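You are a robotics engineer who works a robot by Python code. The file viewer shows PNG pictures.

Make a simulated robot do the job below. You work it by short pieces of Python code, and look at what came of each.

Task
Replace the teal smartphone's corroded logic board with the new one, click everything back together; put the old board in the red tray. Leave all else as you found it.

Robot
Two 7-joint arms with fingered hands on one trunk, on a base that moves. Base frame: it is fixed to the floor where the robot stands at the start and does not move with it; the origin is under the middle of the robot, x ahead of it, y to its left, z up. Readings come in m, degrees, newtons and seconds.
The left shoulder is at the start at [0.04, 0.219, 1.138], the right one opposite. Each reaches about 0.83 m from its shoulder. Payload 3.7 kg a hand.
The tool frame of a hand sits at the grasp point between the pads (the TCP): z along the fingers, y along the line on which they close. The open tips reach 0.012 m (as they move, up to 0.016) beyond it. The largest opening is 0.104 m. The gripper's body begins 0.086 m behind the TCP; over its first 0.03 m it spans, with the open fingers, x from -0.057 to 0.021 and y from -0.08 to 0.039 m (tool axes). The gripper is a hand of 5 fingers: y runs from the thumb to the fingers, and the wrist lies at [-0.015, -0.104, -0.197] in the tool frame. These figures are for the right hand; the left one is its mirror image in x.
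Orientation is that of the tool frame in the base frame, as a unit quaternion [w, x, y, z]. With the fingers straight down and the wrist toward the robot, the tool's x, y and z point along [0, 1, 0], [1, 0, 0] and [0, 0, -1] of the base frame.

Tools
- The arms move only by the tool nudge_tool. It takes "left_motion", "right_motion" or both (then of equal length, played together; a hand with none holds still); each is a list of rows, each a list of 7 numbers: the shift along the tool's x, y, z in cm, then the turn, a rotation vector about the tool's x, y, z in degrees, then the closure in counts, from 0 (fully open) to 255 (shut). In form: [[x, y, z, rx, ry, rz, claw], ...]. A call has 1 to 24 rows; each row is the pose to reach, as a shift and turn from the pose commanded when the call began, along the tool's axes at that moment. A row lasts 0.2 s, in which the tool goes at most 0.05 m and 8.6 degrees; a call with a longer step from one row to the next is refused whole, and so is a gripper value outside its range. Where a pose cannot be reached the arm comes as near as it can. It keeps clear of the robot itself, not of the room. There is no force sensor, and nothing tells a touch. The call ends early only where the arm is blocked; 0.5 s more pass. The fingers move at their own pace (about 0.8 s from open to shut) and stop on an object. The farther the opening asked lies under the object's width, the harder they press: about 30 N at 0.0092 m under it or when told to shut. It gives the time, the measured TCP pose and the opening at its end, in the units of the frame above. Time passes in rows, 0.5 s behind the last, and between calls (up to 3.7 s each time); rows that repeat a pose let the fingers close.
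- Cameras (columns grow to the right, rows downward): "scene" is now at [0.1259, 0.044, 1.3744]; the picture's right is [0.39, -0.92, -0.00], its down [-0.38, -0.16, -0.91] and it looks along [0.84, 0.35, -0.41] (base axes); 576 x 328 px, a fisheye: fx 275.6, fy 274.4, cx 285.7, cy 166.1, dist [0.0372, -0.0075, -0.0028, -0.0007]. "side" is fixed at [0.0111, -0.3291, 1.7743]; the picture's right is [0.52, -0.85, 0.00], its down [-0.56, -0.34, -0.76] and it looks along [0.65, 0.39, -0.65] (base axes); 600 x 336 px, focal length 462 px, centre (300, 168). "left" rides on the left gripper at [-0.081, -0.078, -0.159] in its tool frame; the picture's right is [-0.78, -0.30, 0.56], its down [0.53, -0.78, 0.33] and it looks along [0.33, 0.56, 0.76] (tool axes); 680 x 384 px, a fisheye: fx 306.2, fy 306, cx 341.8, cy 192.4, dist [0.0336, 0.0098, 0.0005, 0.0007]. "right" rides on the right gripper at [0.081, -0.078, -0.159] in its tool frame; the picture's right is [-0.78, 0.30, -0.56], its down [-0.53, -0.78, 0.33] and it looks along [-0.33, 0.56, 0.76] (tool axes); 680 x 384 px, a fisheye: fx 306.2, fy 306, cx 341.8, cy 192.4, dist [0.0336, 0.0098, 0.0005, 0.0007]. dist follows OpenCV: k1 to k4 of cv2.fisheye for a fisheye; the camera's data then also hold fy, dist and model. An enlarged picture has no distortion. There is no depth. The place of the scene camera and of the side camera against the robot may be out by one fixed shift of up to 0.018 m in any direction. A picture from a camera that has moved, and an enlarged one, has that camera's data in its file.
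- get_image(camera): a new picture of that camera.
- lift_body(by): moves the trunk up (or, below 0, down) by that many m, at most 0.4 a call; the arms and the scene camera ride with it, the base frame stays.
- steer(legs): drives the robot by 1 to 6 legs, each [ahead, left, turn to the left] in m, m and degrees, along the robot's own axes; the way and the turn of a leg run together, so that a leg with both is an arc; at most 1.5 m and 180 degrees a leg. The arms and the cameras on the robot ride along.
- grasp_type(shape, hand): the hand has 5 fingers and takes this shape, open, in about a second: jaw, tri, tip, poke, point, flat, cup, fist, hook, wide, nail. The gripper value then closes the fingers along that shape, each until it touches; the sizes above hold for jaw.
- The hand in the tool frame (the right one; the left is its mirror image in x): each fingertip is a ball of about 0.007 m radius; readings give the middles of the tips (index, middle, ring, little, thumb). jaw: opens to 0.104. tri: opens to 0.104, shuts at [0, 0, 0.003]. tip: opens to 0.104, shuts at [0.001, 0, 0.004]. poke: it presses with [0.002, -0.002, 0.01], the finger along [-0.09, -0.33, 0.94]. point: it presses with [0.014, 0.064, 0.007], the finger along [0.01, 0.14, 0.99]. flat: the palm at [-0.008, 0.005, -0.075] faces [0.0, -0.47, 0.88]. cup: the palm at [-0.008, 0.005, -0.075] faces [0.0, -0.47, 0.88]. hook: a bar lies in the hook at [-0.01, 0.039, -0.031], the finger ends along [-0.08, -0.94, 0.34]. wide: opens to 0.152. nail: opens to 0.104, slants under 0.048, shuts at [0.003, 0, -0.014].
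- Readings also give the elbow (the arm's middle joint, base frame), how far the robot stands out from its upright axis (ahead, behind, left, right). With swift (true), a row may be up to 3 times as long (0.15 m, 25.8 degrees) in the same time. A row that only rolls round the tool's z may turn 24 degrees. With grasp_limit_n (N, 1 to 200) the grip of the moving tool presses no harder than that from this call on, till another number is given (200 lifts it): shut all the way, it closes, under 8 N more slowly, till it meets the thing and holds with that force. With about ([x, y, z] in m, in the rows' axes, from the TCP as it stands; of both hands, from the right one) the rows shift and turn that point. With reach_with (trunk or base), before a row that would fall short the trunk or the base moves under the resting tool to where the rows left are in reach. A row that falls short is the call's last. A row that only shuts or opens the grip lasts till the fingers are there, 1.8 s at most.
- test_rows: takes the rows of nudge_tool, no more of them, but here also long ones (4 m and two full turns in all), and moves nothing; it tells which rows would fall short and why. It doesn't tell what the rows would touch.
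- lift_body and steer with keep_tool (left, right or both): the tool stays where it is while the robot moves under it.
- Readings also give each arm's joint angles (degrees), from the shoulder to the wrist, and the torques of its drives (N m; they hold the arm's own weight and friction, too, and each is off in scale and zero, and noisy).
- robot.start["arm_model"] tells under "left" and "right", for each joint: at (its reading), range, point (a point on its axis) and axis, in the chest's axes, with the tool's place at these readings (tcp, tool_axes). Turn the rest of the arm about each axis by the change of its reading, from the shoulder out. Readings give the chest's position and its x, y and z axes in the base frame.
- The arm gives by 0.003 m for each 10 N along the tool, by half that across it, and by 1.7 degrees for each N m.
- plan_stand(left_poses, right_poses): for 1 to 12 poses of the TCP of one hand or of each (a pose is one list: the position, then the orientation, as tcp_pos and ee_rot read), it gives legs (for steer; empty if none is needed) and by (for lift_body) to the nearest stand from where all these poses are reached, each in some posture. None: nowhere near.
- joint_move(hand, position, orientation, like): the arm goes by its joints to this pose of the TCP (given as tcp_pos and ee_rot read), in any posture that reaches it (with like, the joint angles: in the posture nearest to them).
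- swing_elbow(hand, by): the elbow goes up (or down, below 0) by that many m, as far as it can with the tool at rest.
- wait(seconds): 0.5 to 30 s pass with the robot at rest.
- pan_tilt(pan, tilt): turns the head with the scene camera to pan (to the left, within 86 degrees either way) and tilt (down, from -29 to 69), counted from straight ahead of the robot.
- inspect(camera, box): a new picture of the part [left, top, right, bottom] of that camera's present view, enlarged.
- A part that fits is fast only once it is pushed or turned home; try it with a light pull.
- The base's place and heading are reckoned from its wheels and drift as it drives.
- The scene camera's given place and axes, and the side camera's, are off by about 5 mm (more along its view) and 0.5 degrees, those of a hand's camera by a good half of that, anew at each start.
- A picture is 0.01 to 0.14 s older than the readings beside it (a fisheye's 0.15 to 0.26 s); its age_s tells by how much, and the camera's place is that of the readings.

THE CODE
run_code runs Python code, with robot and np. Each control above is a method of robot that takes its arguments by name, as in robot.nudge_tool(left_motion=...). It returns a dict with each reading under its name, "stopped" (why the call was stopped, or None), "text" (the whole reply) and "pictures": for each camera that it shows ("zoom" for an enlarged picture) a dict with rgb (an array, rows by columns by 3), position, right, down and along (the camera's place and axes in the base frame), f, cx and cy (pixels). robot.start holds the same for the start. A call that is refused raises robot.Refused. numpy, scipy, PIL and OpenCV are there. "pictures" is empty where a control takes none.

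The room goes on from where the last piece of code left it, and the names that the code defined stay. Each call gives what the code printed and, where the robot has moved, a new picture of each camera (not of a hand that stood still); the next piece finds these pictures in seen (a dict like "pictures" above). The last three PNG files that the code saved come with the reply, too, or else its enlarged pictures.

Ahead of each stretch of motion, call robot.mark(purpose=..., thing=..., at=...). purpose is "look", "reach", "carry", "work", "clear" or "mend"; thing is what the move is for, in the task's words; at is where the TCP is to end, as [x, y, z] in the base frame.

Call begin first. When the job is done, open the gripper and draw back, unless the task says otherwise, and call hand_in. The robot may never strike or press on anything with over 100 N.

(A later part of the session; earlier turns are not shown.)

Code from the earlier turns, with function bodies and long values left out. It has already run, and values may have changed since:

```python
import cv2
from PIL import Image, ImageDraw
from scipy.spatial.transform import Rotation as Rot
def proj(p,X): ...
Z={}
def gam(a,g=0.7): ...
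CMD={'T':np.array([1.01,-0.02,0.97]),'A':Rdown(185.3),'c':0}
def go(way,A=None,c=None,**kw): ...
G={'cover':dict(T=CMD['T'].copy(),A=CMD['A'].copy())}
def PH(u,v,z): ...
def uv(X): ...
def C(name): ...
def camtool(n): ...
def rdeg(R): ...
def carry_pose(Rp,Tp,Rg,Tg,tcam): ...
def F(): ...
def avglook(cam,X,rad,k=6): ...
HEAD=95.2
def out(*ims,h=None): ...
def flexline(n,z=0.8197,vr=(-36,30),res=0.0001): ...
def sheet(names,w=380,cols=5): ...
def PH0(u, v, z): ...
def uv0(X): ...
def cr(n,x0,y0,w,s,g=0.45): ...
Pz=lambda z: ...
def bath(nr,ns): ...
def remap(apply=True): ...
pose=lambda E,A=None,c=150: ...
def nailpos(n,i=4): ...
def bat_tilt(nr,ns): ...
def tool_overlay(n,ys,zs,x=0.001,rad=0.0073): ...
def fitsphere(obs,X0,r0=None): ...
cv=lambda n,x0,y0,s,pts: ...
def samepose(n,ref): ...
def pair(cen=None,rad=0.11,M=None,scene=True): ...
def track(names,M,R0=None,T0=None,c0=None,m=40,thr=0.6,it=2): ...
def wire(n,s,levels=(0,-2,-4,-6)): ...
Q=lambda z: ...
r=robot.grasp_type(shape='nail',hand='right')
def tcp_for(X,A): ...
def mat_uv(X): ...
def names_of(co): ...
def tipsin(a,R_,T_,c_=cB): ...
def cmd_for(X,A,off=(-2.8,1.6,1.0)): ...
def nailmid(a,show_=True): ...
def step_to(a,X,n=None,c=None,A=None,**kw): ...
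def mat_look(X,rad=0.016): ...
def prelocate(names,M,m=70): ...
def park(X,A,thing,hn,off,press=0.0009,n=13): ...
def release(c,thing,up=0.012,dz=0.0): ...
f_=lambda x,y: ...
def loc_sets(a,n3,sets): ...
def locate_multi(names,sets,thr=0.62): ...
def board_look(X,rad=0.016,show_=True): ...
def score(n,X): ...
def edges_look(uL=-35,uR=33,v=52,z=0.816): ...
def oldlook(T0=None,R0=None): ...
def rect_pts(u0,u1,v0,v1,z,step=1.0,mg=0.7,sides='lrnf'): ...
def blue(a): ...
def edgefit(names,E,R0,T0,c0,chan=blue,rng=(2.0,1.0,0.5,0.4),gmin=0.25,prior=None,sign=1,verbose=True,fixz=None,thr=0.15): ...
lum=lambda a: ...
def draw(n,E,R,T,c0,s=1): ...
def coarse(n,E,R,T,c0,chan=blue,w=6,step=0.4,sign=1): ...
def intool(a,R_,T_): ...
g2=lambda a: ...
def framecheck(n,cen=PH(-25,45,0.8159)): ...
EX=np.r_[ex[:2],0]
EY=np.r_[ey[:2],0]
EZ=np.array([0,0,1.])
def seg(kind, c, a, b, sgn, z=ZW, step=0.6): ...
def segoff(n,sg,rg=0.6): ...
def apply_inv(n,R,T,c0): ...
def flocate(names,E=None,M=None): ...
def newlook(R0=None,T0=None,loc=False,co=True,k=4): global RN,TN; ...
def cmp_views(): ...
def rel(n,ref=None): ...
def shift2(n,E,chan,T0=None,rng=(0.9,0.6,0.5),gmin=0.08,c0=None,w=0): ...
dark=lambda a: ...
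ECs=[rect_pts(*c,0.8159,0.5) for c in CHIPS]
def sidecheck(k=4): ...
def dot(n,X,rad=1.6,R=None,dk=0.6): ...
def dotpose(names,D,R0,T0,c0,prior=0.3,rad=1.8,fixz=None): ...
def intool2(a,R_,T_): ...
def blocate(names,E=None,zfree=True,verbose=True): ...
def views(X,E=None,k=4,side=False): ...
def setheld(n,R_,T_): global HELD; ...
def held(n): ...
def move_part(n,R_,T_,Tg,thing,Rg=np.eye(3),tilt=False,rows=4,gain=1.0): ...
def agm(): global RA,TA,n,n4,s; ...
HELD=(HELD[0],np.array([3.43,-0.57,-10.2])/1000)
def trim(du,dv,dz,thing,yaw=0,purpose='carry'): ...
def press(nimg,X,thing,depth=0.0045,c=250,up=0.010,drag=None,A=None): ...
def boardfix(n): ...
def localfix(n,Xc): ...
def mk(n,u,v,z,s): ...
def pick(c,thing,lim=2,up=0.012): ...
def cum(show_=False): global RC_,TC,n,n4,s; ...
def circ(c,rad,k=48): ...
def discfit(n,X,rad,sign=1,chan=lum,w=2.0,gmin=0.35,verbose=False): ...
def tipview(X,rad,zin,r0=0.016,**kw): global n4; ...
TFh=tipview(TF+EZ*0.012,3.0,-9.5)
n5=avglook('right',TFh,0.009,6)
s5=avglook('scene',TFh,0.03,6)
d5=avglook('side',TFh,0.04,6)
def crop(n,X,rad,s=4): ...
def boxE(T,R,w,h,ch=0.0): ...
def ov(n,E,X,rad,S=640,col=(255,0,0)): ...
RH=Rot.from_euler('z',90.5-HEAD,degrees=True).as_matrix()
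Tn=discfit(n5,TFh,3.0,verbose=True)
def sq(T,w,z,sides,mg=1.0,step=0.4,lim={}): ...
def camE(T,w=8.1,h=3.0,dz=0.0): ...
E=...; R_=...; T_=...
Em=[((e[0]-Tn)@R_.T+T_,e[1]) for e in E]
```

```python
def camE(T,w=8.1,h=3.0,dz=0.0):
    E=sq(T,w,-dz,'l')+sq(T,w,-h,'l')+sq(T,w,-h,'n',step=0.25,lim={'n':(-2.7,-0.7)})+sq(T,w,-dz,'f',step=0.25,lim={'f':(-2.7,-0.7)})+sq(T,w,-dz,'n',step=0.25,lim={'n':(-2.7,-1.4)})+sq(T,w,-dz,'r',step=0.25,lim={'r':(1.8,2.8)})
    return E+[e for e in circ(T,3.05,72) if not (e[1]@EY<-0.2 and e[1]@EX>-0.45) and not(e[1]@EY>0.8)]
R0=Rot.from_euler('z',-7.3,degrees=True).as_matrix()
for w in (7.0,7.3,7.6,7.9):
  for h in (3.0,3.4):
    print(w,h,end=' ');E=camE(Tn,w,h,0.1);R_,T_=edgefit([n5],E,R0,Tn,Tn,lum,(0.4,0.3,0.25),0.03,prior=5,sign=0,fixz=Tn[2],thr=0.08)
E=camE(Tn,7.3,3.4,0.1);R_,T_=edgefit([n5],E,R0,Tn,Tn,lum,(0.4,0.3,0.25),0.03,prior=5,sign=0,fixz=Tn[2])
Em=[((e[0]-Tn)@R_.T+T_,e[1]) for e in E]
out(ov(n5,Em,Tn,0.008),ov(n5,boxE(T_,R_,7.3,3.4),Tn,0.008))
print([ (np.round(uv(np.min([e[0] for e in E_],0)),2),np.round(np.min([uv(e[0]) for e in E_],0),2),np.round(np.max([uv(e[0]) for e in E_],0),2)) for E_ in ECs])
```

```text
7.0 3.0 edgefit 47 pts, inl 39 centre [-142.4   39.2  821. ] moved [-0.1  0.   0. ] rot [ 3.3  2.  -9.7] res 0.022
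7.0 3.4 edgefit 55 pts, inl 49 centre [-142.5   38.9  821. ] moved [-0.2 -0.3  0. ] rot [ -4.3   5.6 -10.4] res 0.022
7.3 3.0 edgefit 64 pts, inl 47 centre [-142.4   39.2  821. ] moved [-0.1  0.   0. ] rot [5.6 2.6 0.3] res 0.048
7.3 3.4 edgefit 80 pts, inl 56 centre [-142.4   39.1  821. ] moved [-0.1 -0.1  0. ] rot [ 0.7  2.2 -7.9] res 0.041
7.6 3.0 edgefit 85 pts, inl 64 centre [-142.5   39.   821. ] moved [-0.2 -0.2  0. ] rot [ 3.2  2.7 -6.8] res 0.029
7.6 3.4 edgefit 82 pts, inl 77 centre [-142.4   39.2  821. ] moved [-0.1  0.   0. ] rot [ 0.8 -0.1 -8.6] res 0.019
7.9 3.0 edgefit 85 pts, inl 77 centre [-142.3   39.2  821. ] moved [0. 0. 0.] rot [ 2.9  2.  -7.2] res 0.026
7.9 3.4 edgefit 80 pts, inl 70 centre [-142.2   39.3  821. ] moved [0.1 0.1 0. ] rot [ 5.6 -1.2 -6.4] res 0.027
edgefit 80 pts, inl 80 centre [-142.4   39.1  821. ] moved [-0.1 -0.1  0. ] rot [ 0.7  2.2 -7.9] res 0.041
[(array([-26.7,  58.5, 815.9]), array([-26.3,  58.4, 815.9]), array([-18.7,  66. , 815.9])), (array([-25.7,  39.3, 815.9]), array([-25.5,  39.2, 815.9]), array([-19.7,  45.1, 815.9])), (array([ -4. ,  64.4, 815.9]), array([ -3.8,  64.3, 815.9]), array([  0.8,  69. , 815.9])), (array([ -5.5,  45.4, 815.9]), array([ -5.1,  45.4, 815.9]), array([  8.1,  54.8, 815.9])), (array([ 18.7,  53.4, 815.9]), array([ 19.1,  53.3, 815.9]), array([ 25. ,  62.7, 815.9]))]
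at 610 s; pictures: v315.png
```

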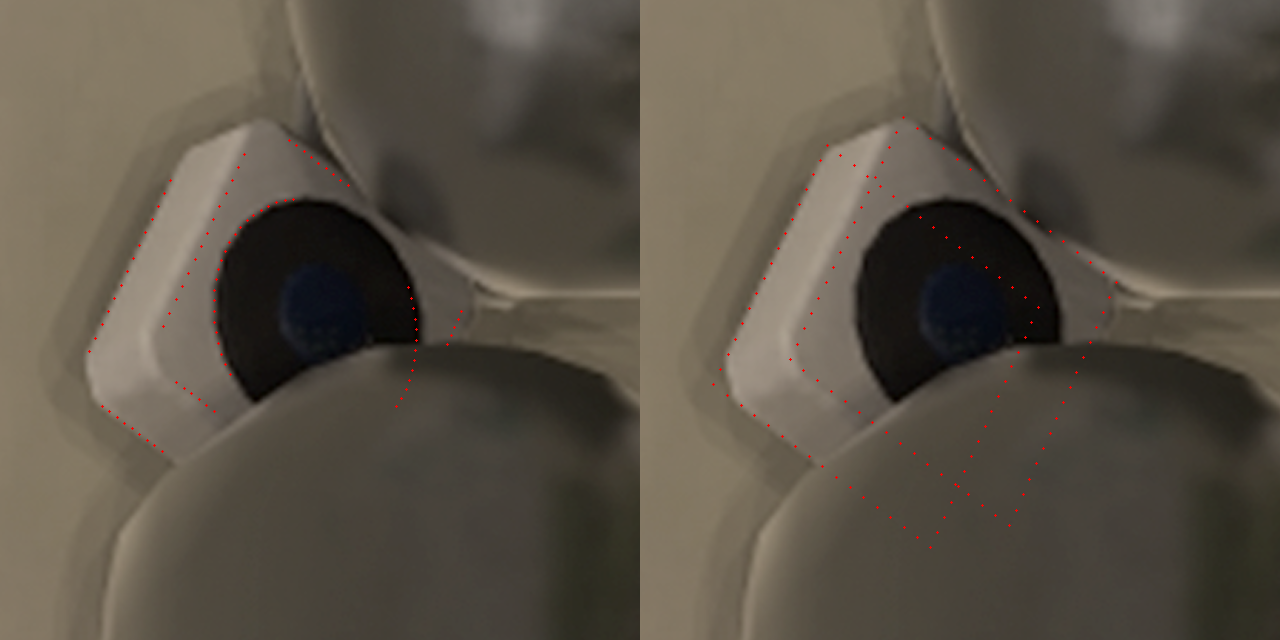

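```python
def onray(n,T_,zin):
    t,A=camtool(n);p=C(n)['position'];d=T_-p;k=(zin/1000-A[:,2]@(p-t))/(A[:,2]@d);return p+k*d
Tq=onray(n5,Tn+(EX*-0.1)/1000,-8.8);Rq=Rot.from_euler('z',-8.0,degrees=True).as_matrix();intool2(n5,Rq,Tq);setheld(n5,Rq,Tq)
cFR=PH(-1.48,66.6,0.8159+0.0032)
t,A=camtool(n5)
P,A2=carry_pose(Rq,Tq,np.eye(3),cFR+(EX*0.4+EY*0.5+EZ*6.5)/1000,t)
print(P,np.degrees(np.arctan2(A2[1,1],A2[0,1])))
robot.mark(purpose='carry',thing='front camera',at=[float(x) for x in P])
P0=CMD['T'].copy()
go([[P0[0]+0.01,P0[1]+0.002,0.842],[P[0]-0.012,P[1],0.842],P],A2,n=14,rad=0.02)
n4,s,n=views(cFR+EZ*0.006,ECs[0]+ECs[1])
R_,T_=held(n4);print(uv(T_)-uv(cFR))
out(ov(n4,boxE(T_,R_,7.7,3.2)+ECs[2],cFR+EZ*0.003,0.016),gam(Z[n]['rgb']),gam(Z[s]['rgb']),h=640)
```

```text
centre in tool [ 4.76 -0.7  -8.8 ] u axis [-0.996 -0.087  0.   ] v axis [-0.087  0.996 -0.002]
[1.0684 0.1391 0.8162] 98.5
t 613.5 stop None tcp [1.0672 0.1401 0.8166] err mm [-1.2  1.   0.4] deg [-0.11 -0.01 -0.01] w 0.0029 
  tips [0.0042, 0.0085, -0.0142] [-0.0089, -0.0036, -0.0512] [0.0026, -0.0098, -0.015] 
  q [72.7, 66.2, -90.8, 99.1, 53.6, -45.6, 46.3] tau [9.67, 3.4, 7.35, 1.42, -0.46, 0.46, 0.02] chest [0.7903, -0.4226, 1.1384]
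right board refine [0.3 0.  0.1] [-0.  -0.  -0.1]
scene board refine [ 1.8 -1.7  0. ] [-0.   0.  -0.1]
[2.1 3.4 5.5]
at 614 s; pictures: scene, right, side, v316.png
```

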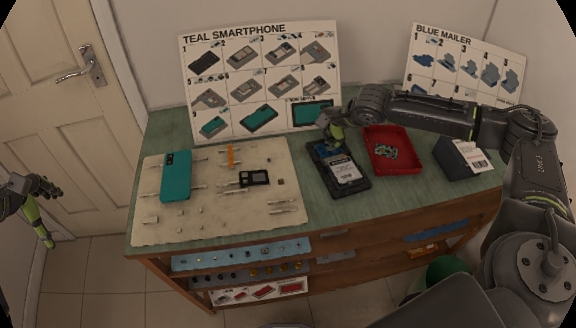

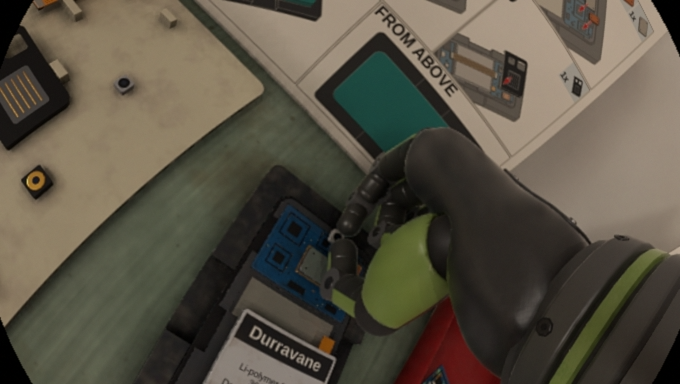

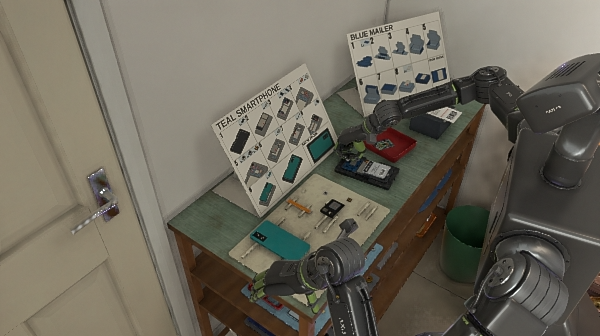

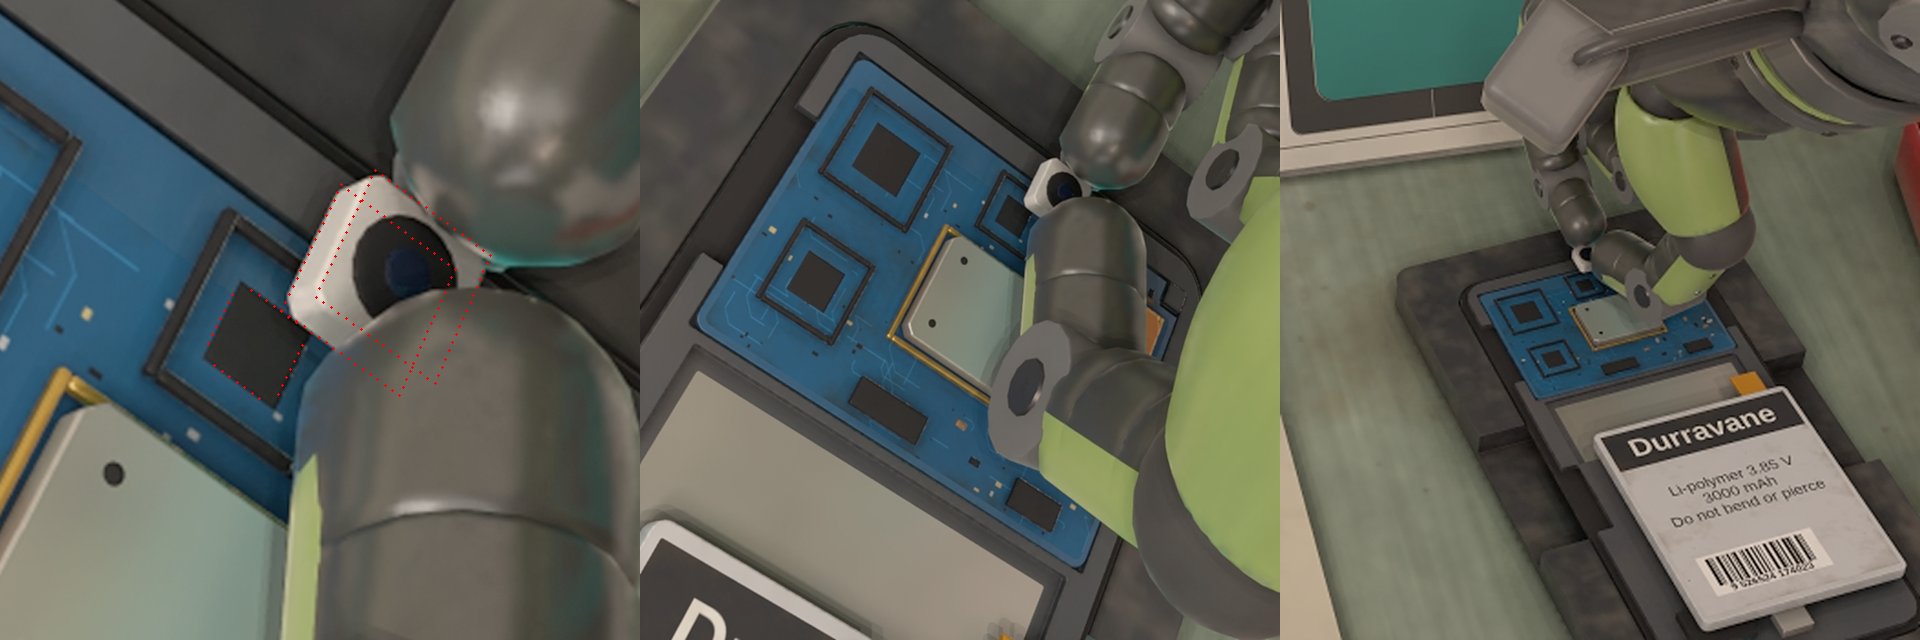

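```python
s4=avglook('scene',cFR+EZ*0.004,0.02,8)
Tr=discfit(n4,T_,3.05,verbose=True,w=1.0)
out(ov(s4,boxE(T_,R_,7.7,3.2)+circ(T_,3.05)+ECs[2],cFR+EZ*0.003,0.014),ov(s4,[],cFR+EZ*0.003,0.014),ov(s,boxE(T_,R_,7.7,3.2)+ECs[2]+ECs[0],cFR+EZ*0.003,0.03))
```

```text
disc right 48 [  0.6  70.1 824.6] r 3.066
at 614 s; pictures: v317.png
```

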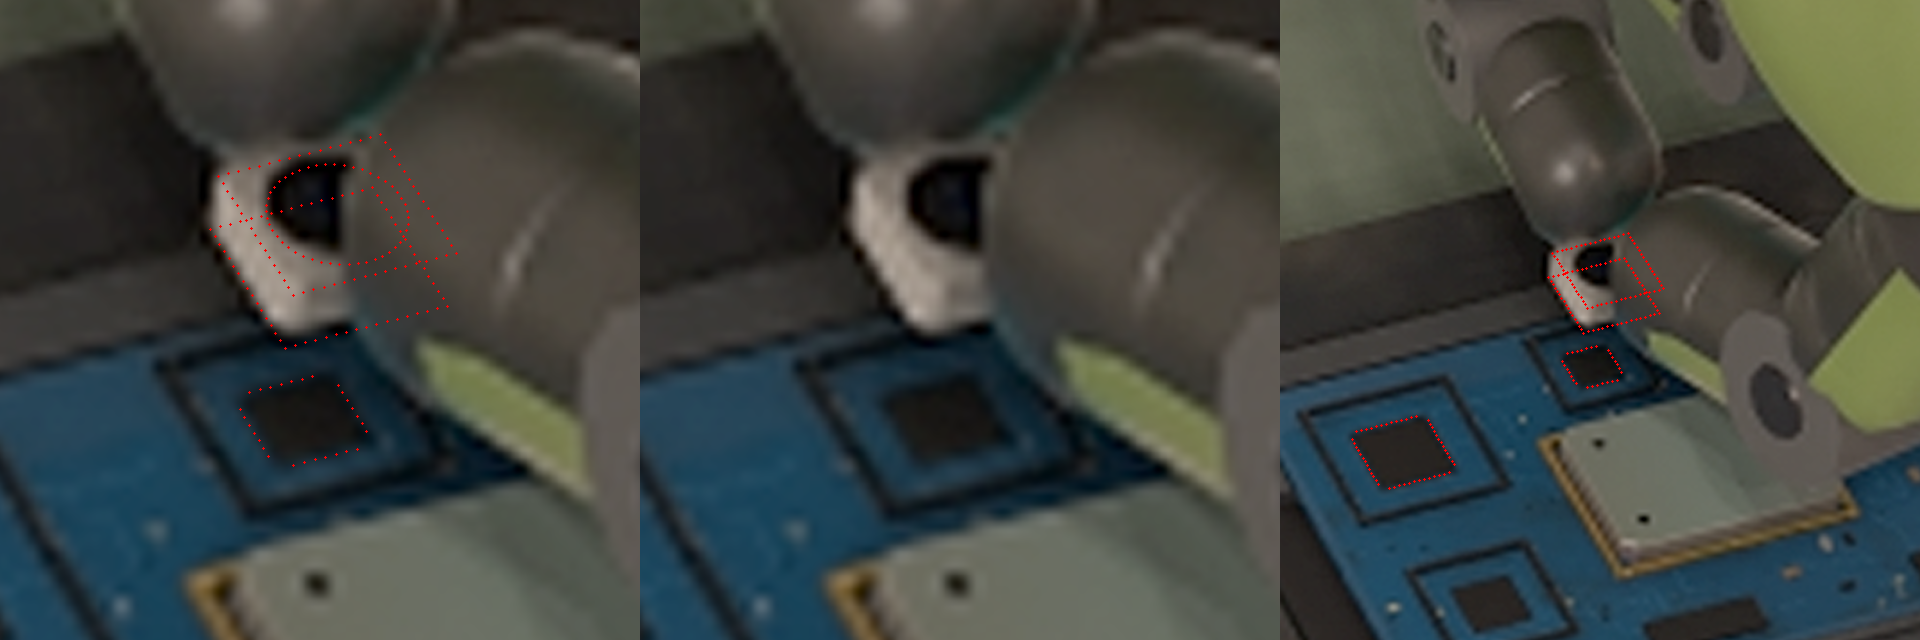

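```python
sb=avglook('scene',PH(-8,52,0.816),0.03,10);blocate([sb],ECs[0]+ECs[1]+ECs[2])
Es=lambda T:sq(T,7.7,-3.3,'l')+sq(T,7.7,-3.3,'n',step=0.25,lim={'n':(-2.7,-1.2)})+[e for e in circ(T,3.05,72) if e[1]@EX<-0.25 and e[1]@EY<0.85]
for zin in (-8.8,-9.5,-10.2):
    T2=onray(n4,Tr,zin);Rs,Ts=edgefit([s4],Es(T2),np.eye(3),T2,T2,lum,(0.6,0.5,0.4),0.05,prior=0.01,sign=0,fixz=T2[2]);print(zin,uv(T2)-uv(cFR))
T2=onray(n4,Tr,-9.7)
out(ov(s4,Es(T2)+ECs[2],cFR+EZ*0.003,0.012),ov(n4,camE(T2,7.7,3.3,0.1)+ECs[2],cFR+EZ*0.003,0.012))
```

```text
scene board refine [-0.1  0.   0. ] [-0. -0. -0.]
edgefit 44 pts, inl 36 centre [  0.9  70.8 824.6] moved [0.3 0.7 0. ] rot [-0.   0.  -4.7] res 0.046
-8.8 [2.1 3.5 5.5]
edgefit 45 pts, inl 39 centre [  0.5  70.1 825.3] moved [0.2 0.4 0. ] rot [-0.   0.  -6.4] res 0.042
-9.5 [1.8 3.1 6.2]
edgefit 45 pts, inl 39 centre [  0.2  69.5 826. ] moved [0.2 0.2 0. ] rot [-0.   0.  -6.1] res 0.044
-10.2 [1.5 2.7 6.9]
at 614 s; pictures: v318.png
```

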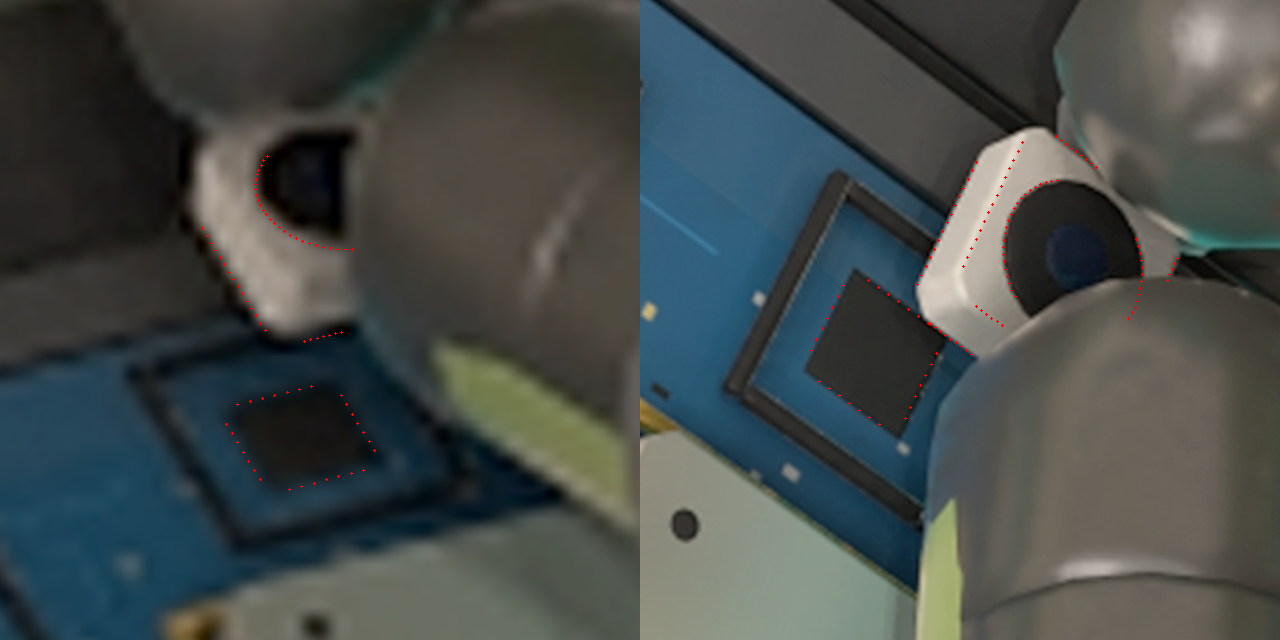

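```python
T2=onray(n4,Tr,-9.9);R_=np.eye(3);setheld(n4,R_,T2);print(uv(T2)-uv(cFR))
move_part(n4,R_,T2,cFR+EZ*0.002,'front camera');F()
def camchk(cS,rad,w,h,Ev,fence=None,chan=lum,sign=1):
    global n4,s,n,s4,R_,T_
    n4,s,n=views(cS,Ev)
    R_,T_=held(n4);zin=(HELD[1]*1000)[2]
    Tr=discfit(n4,T_,rad,w=1.0,chan=chan,sign=sign)
    if Tr is not None: T_=onray(n4,Tr,zin)
    print('part-seat',np.round(uv(T_)-uv(cS),2),'yaw',rdeg(R_));intool2(n4,R_,T_)
    s4=avglook('scene',cS,0.02,6)
    E=boxE(T_,R_,w,h)
    out(ov(n4,E,cS,0.013),ov(n4,[],cS,0.013),ov(s4,E,cS,0.013))
camchk(cFR,3.05,7.7,3.3,ECs[0]+ECs[1])
```

```text
[1.6 2.8 6.6]
t 614.7 stop None tcp [1.065  0.1347 0.8117] err mm [-2.  -1.5  0.1] deg [-0.11 -0.01 -0.01] w 0.0029 
  tips [0.0042, 0.0085, -0.0142] [-0.0089, -0.0036, -0.0512] [0.0026, -0.0098, -0.015] 
  q [72.0, 66.2, -90.8, 99.8, 52.3, -45.5, 47.6] tau [9.3, 3.34, 7.11, 1.03, -0.54, 0.52, 0.01] chest [0.7903, -0.4226, 1.1384]
  F [ 0.1  9.9 -6.3]
right board refine [0.3 0.  0.1] [-0.  -0.  -0.1]
scene board refine [0. 0. 0.] [-0.  0.  0.]
part-seat [-1.4 -0.7  3.6] yaw [0.  0.1 0. ]
centre in tool [ 5.31 -1.26 -9.9 ] u axis [-0.996 -0.093  0.001] v axis [-0.093  0.996 -0.007]
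at 615 s; pictures: scene, right, side, v319.png
```

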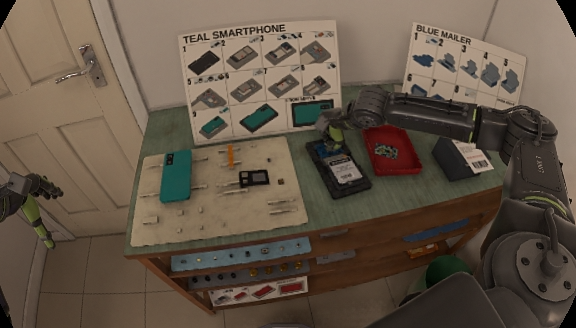

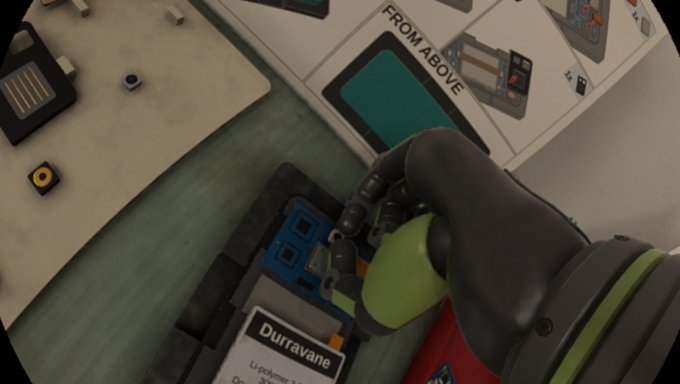

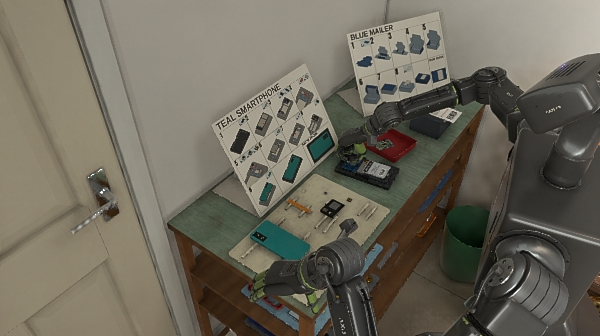

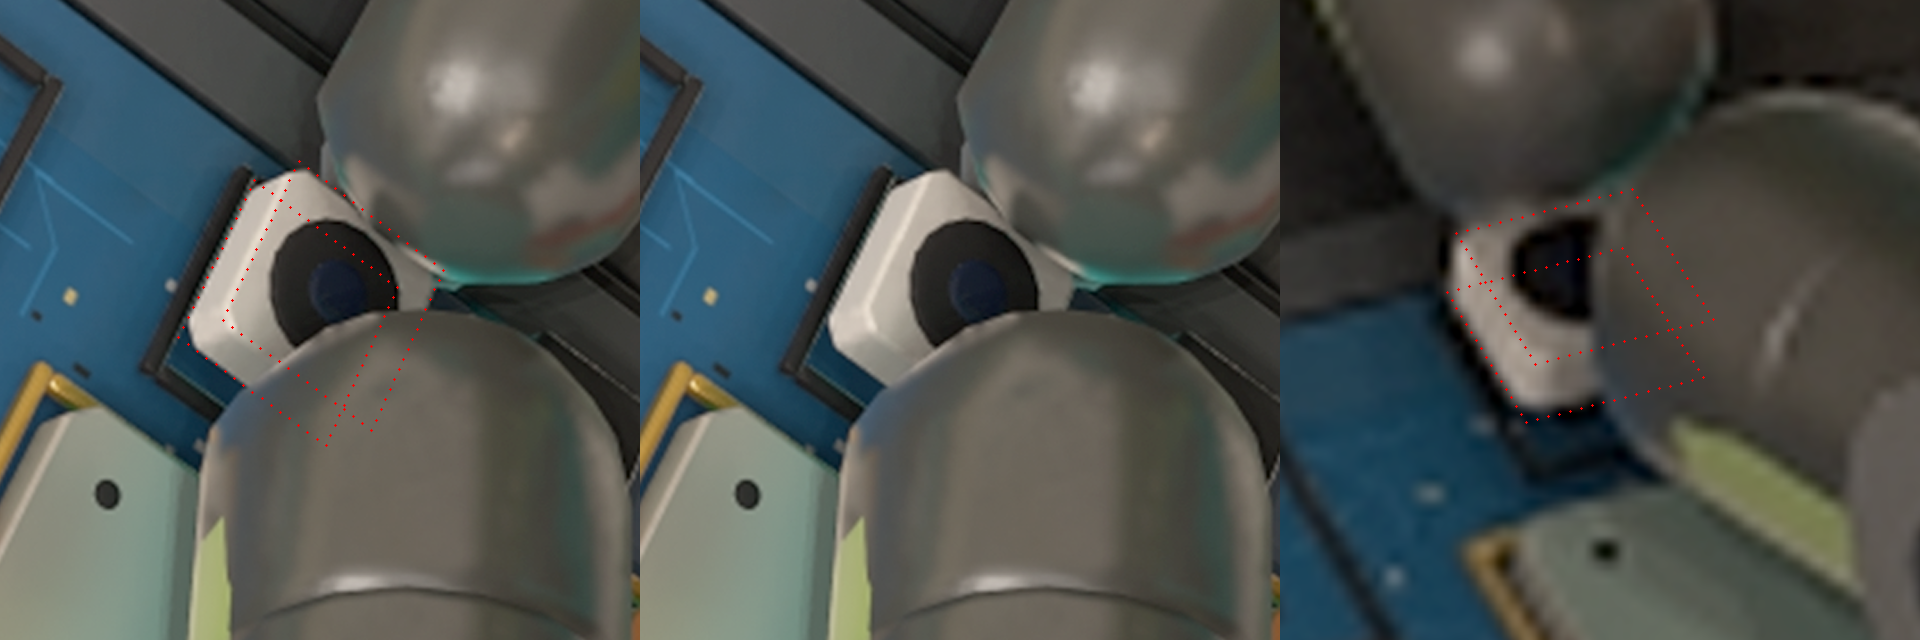

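```python
trim(1.2,0.5,-2.3,'front camera');F()
camchk(cFR,3.05,7.7,3.3,ECs[0]+ECs[1])
```

```text
t 615.8 stop None tcp [1.0653 0.136  0.8091] err mm [-2.9 -0.8 -0.2] deg [-0.11 -0.01 -0.01] w 0.0034 
  tips [0.0042, 0.0085, -0.0142] [-0.0089, -0.0036, -0.0512] [0.0026, -0.0098, -0.015] 
  q [71.7, 66.1, -90.9, 99.4, 52.2, -45.1, 47.5] tau [8.28, 3.47, 6.17, 1.03, -0.36, 0.32, -0.06] chest [0.7901, -0.4228, 1.1384]
  F [ 0.2  9.1 -8.1]
right board refine [ 0.4 -0.1  0.1] [-0.  -0.  -0.1]
scene board refine [ 1.8 -1.8  0. ] [-0.   0.  -0.1]
part-seat [-0.8  0.3 -0.1] yaw [ 0.   0.1 -0.1]
centre in tool [ 5.4  -0.95 -9.9 ] u axis [-0.996 -0.093  0.001] v axis [-0.093  0.996 -0.007]
at 617 s; pictures: scene, side, v320.png
```

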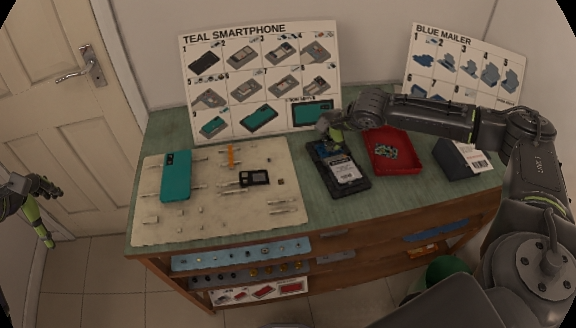

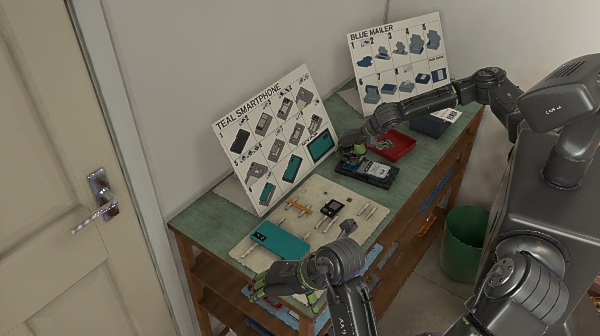

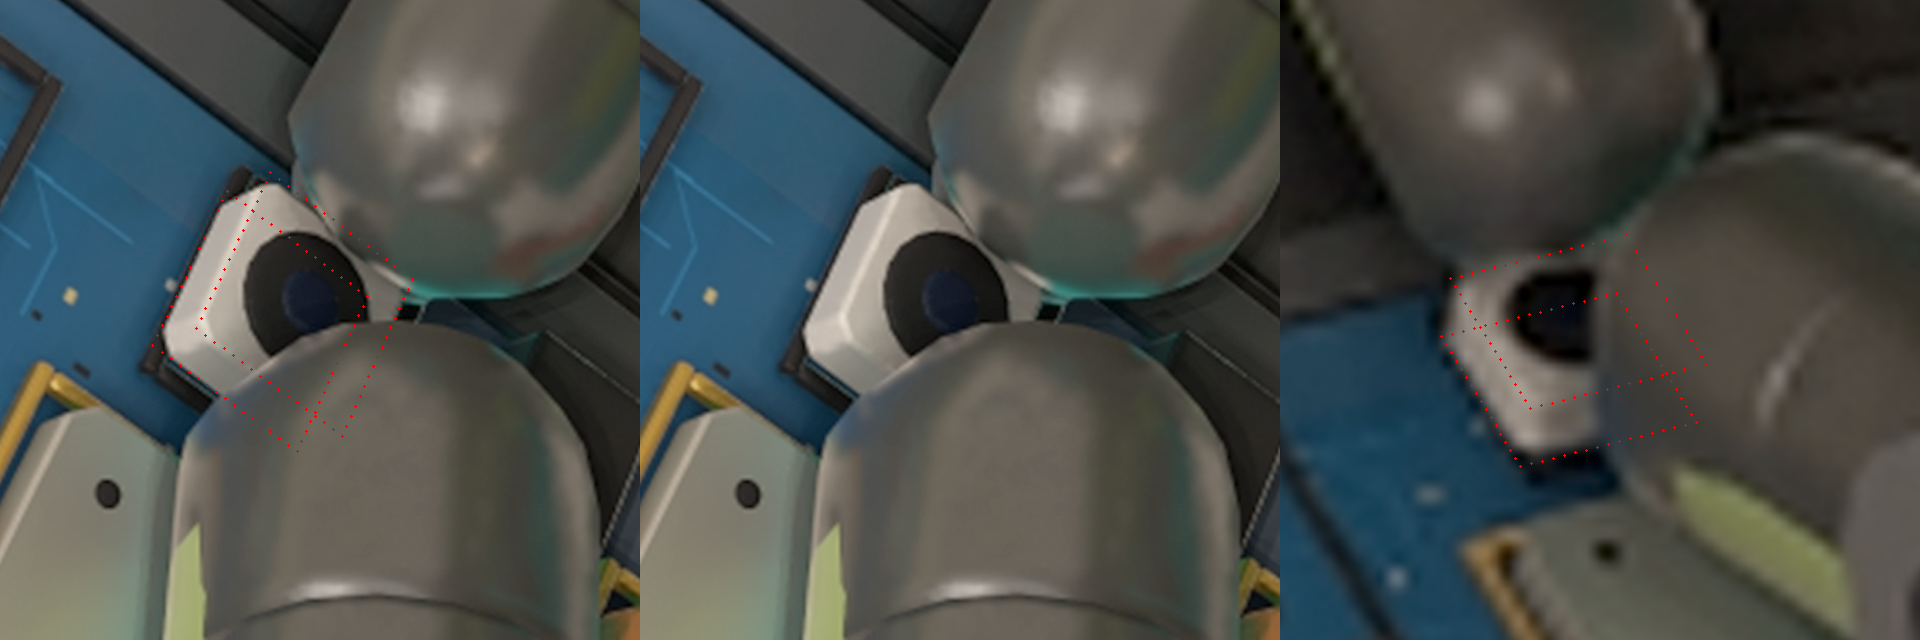

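```python
trim(1.2,0.0,0.4,'front camera');F()
camchk(cFR,3.05,7.7,3.3,ECs[0]+ECs[1])
```

```text
t 617.1 stop None tcp [1.0676 0.1352 0.8096] err mm [-1.8 -1.6 -0.1] deg [-0.24  0.1  -0.01] w 0.0034 
  tips [0.004, 0.0082, -0.0133] [-0.0089, -0.0036, -0.0512] [0.0026, -0.0098, -0.015] 
  q [71.7, 66.3, -90.9, 99.3, 52.4, -44.9, 47.3] tau [8.08, 4.58, 6.34, 1.02, -0.37, 0.21, -0.1] chest [0.7899, -0.4229, 1.1384]
  F [ 0.9  8.1 -7. ]
right board refine [ 0.5 -0.1  0.1] [-0.  -0.  -0.1]
scene board refine [ 1.8 -1.8  0. ] [-0.   0.  -0.1]
part-seat [ 0.3 -0.1 -0.1] yaw [ 0.   0.1 -0.1]
centre in tool [ 5.57 -0.64 -9.9 ] u axis [-0.996 -0.093  0.001] v axis [-0.093  0.996 -0.007]
at 618 s; pictures: scene, side, v321.png
```

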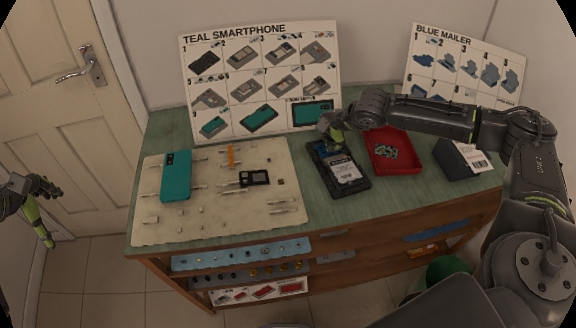

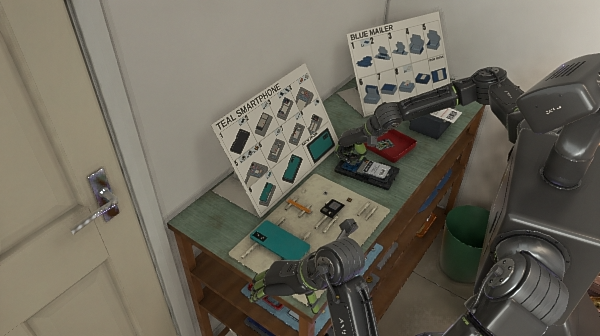

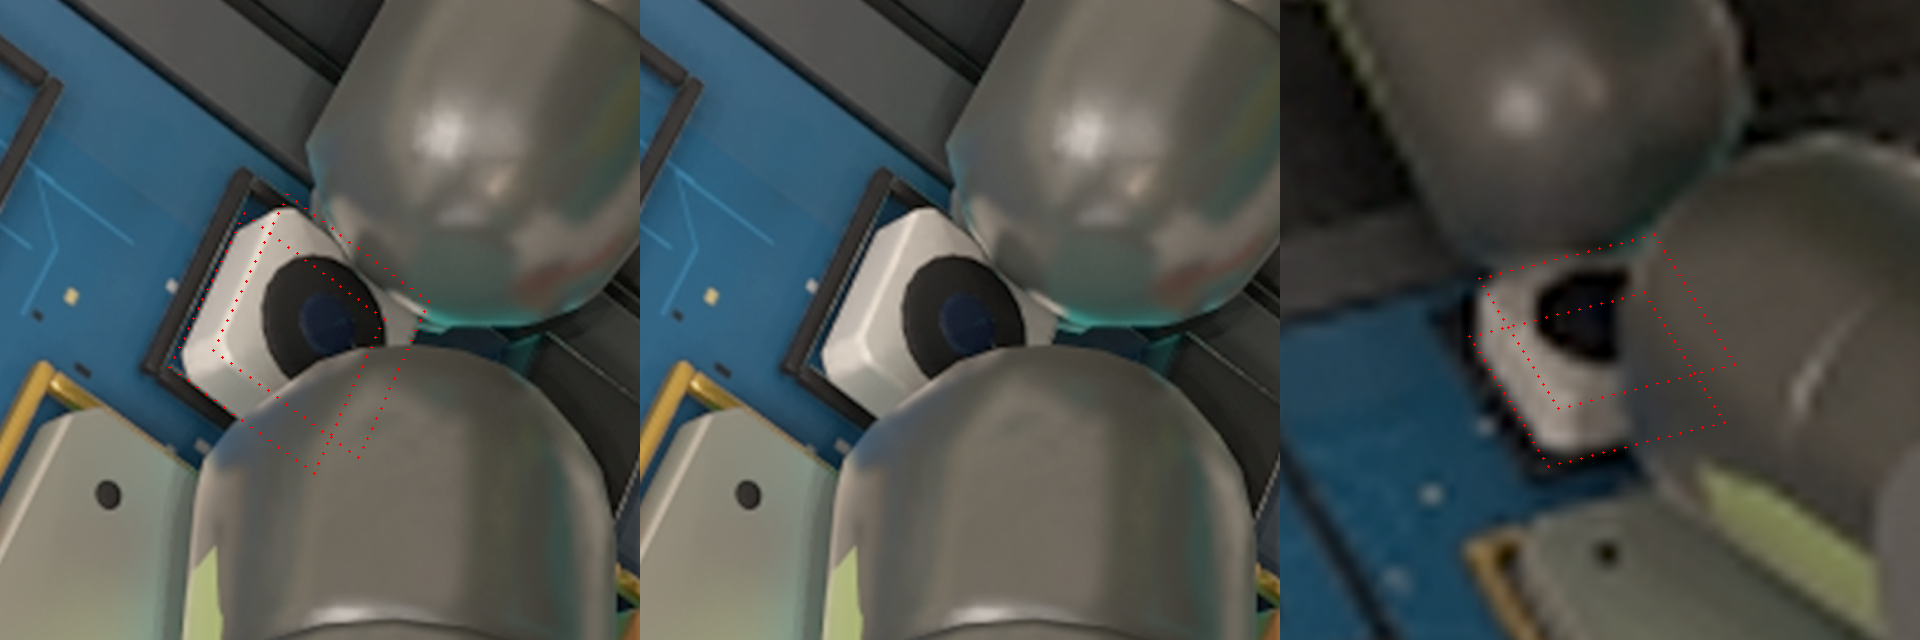

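```python
n6=avglook('right',cFR-EZ*0.002,0.009,8)
Rf,Tf=edgefit([n6],camE(T_,7.7,3.3,0.1),np.eye(3),T_,T_,lum,(0.4,0.3,0.25),0.03,prior=5,sign=0,fixz=T_[2])
out(ov(n6,[],cFR-EZ*0.002,0.008,S=900),ov(n6,boxE(cFR,np.eye(3),7.7,3.2),cFR-EZ*0.002,0.008,S=900))
```

```text
edgefit 89 pts, inl 84 centre [ -1.1  66.5 819. ] moved [0.1 0.  0. ] rot [-1.4  1.4  0.7] res 0.036
at 618 s; pictures: v322.png
```

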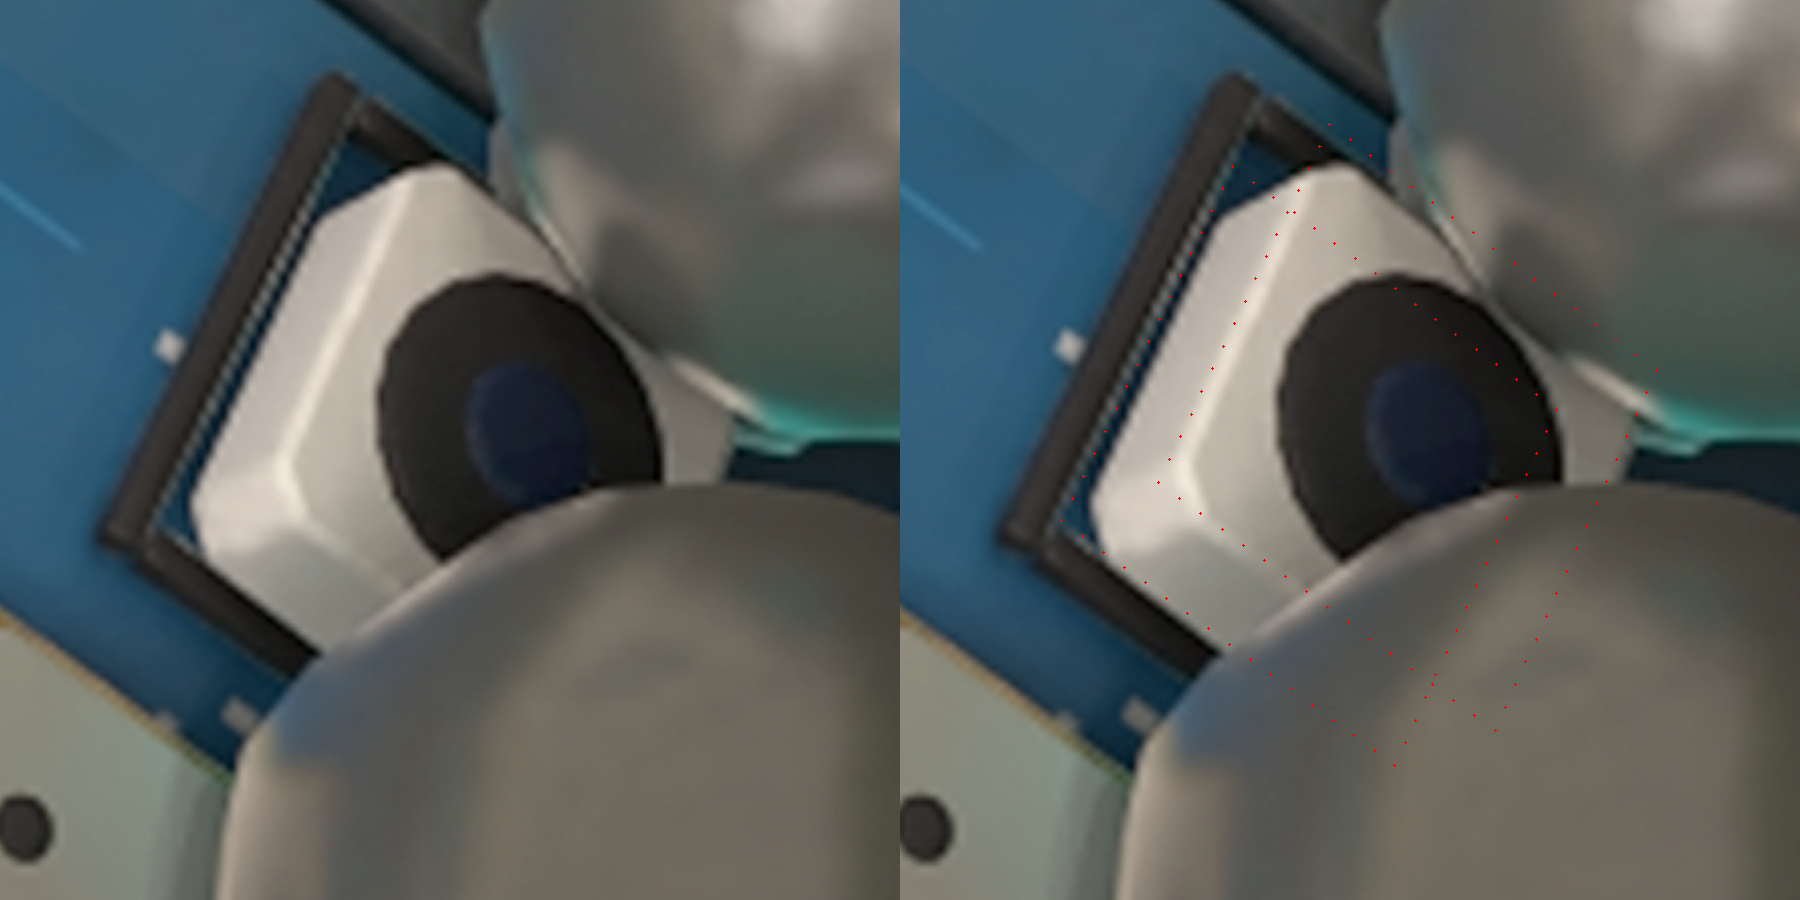

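```python
trim(-0.1,0.6,0.0,'front camera');F()
n4,s,n=views(cFR,ECs[0]+ECs[1]);R_,T_=held(n4);T_=onray(n4,discfit(n4,T_,3.05,w=1.0),-9.9);print(uv(T_)-uv(cFR));intool2(n4,R_,T_)
n6=avglook('right',cFR-EZ*0.002,0.009,8)
out(ov(n6,[],cFR-EZ*0.002,0.008,S=900))
```

```text
t 618.2 stop None tcp [1.0682 0.1371 0.8089] err mm [-1.  -0.3 -0.8] deg [-0.24  0.1  -0.01] w 0.0034 
  tips [0.004, 0.0082, -0.0133] [-0.0089, -0.0036, -0.0512] [0.0026, -0.0098, -0.015] 
  q [71.7, 66.3, -90.9, 99.2, 52.6, -44.9, 47.0] tau [9.01, 4.84, 6.47, 0.58, -0.42, 0.37, -0.11] chest [0.79, -0.4228, 1.1384]
  F [ 0.8  9.  -6.8]
right board refine [ 0.4 -0.1  0.2] [-0.  -0.  -0.1]
scene board refine [ 1.9 -1.7  0. ] [-0.  0. -0.]
[ 1.2  0.2 -0.1]
centre in tool [ 5.75 -0.81 -9.9 ] u axis [-0.996 -0.093  0.001] v axis [-0.093  0.996 -0.007]
at 619 s; pictures: scene, side, v323.png
```

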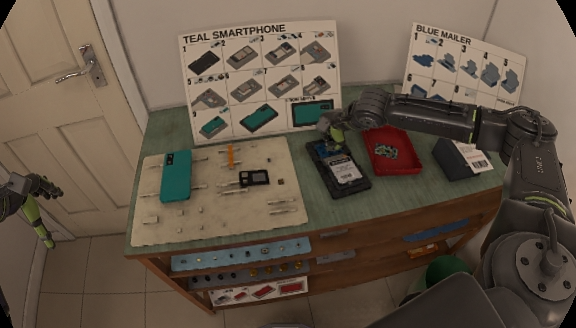

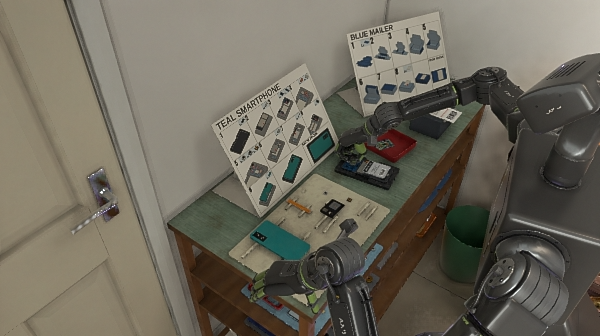

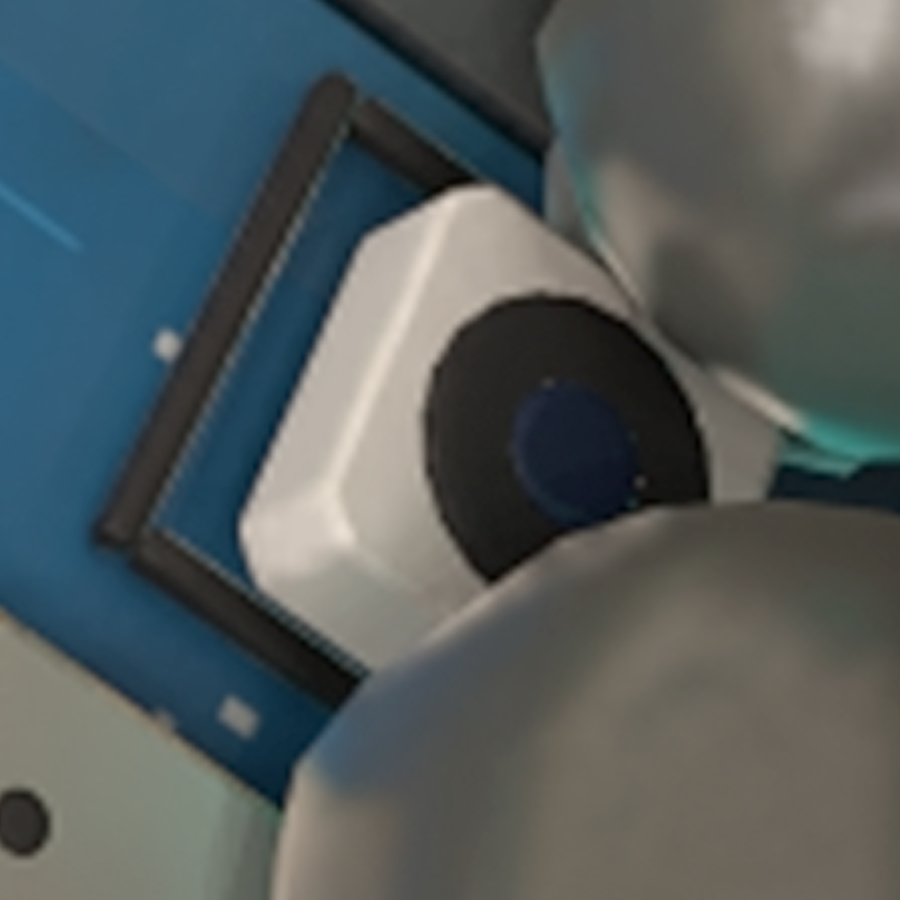

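```python
trim(-0.7,0.2,0.0,'front camera');F()
def fchk():
    global n4,s,n,R_,T_,n6
    n4,s,n=views(cFR,ECs[0]+ECs[1]);R_,T_=held(n4);T_=onray(n4,discfit(n4,T_,3.05,w=1.0),-9.9);print(uv(T_)-uv(cFR));intool2(n4,R_,T_)
    n6=avglook('right',cFR-EZ*0.002,0.009,8)
    edgefit([n6],camE(T_,7.7,3.3,0.1),np.eye(3),T_,T_,lum,(0.4,0.3,0.25),0.03,prior=5,sign=0,fixz=T_[2])
    out(ov(n6,[],cFR-EZ*0.002,0.008,S=900))
fchk()
```

```text
t 619.0 stop None tcp [1.0669 0.1368 0.8087] err mm [-1.6 -0.8 -1. ] deg [-0.11 -0.01 -0.01] w 0.0028 
  tips [0.004, 0.0082, -0.0133] [-0.0089, -0.0036, -0.0512] [0.0026, -0.0098, -0.015] 
  q [71.8, 66.1, -90.8, 99.0, 52.6, -44.9, 47.0] tau [9.34, 3.31, 7.01, 1.12, -0.36, 0.39, -0.05] chest [0.7902, -0.4228, 1.1384]
  F [ 0.3  8.1 -5.4]
right board refine [0.2 0.3 0.2] [-0. -0. -0.]
scene board refine [ 1.7 -1.4  0. ] [-0.   0.  -0.1]
[ 2.9 -3.  -1.2]
centre in tool [ 6.14 -1.18 -9.9 ] u axis [-0.996 -0.093  0.001] v axis [-0.093  0.996 -0.007]
edgefit 91 pts, inl 90 centre [  1.5  63.5 817.9] moved [ 0.1 -0.1  0. ] rot [-0.4  1.5  1.5] res 0.03
at 625 s; pictures: scene, side, v324.png
```

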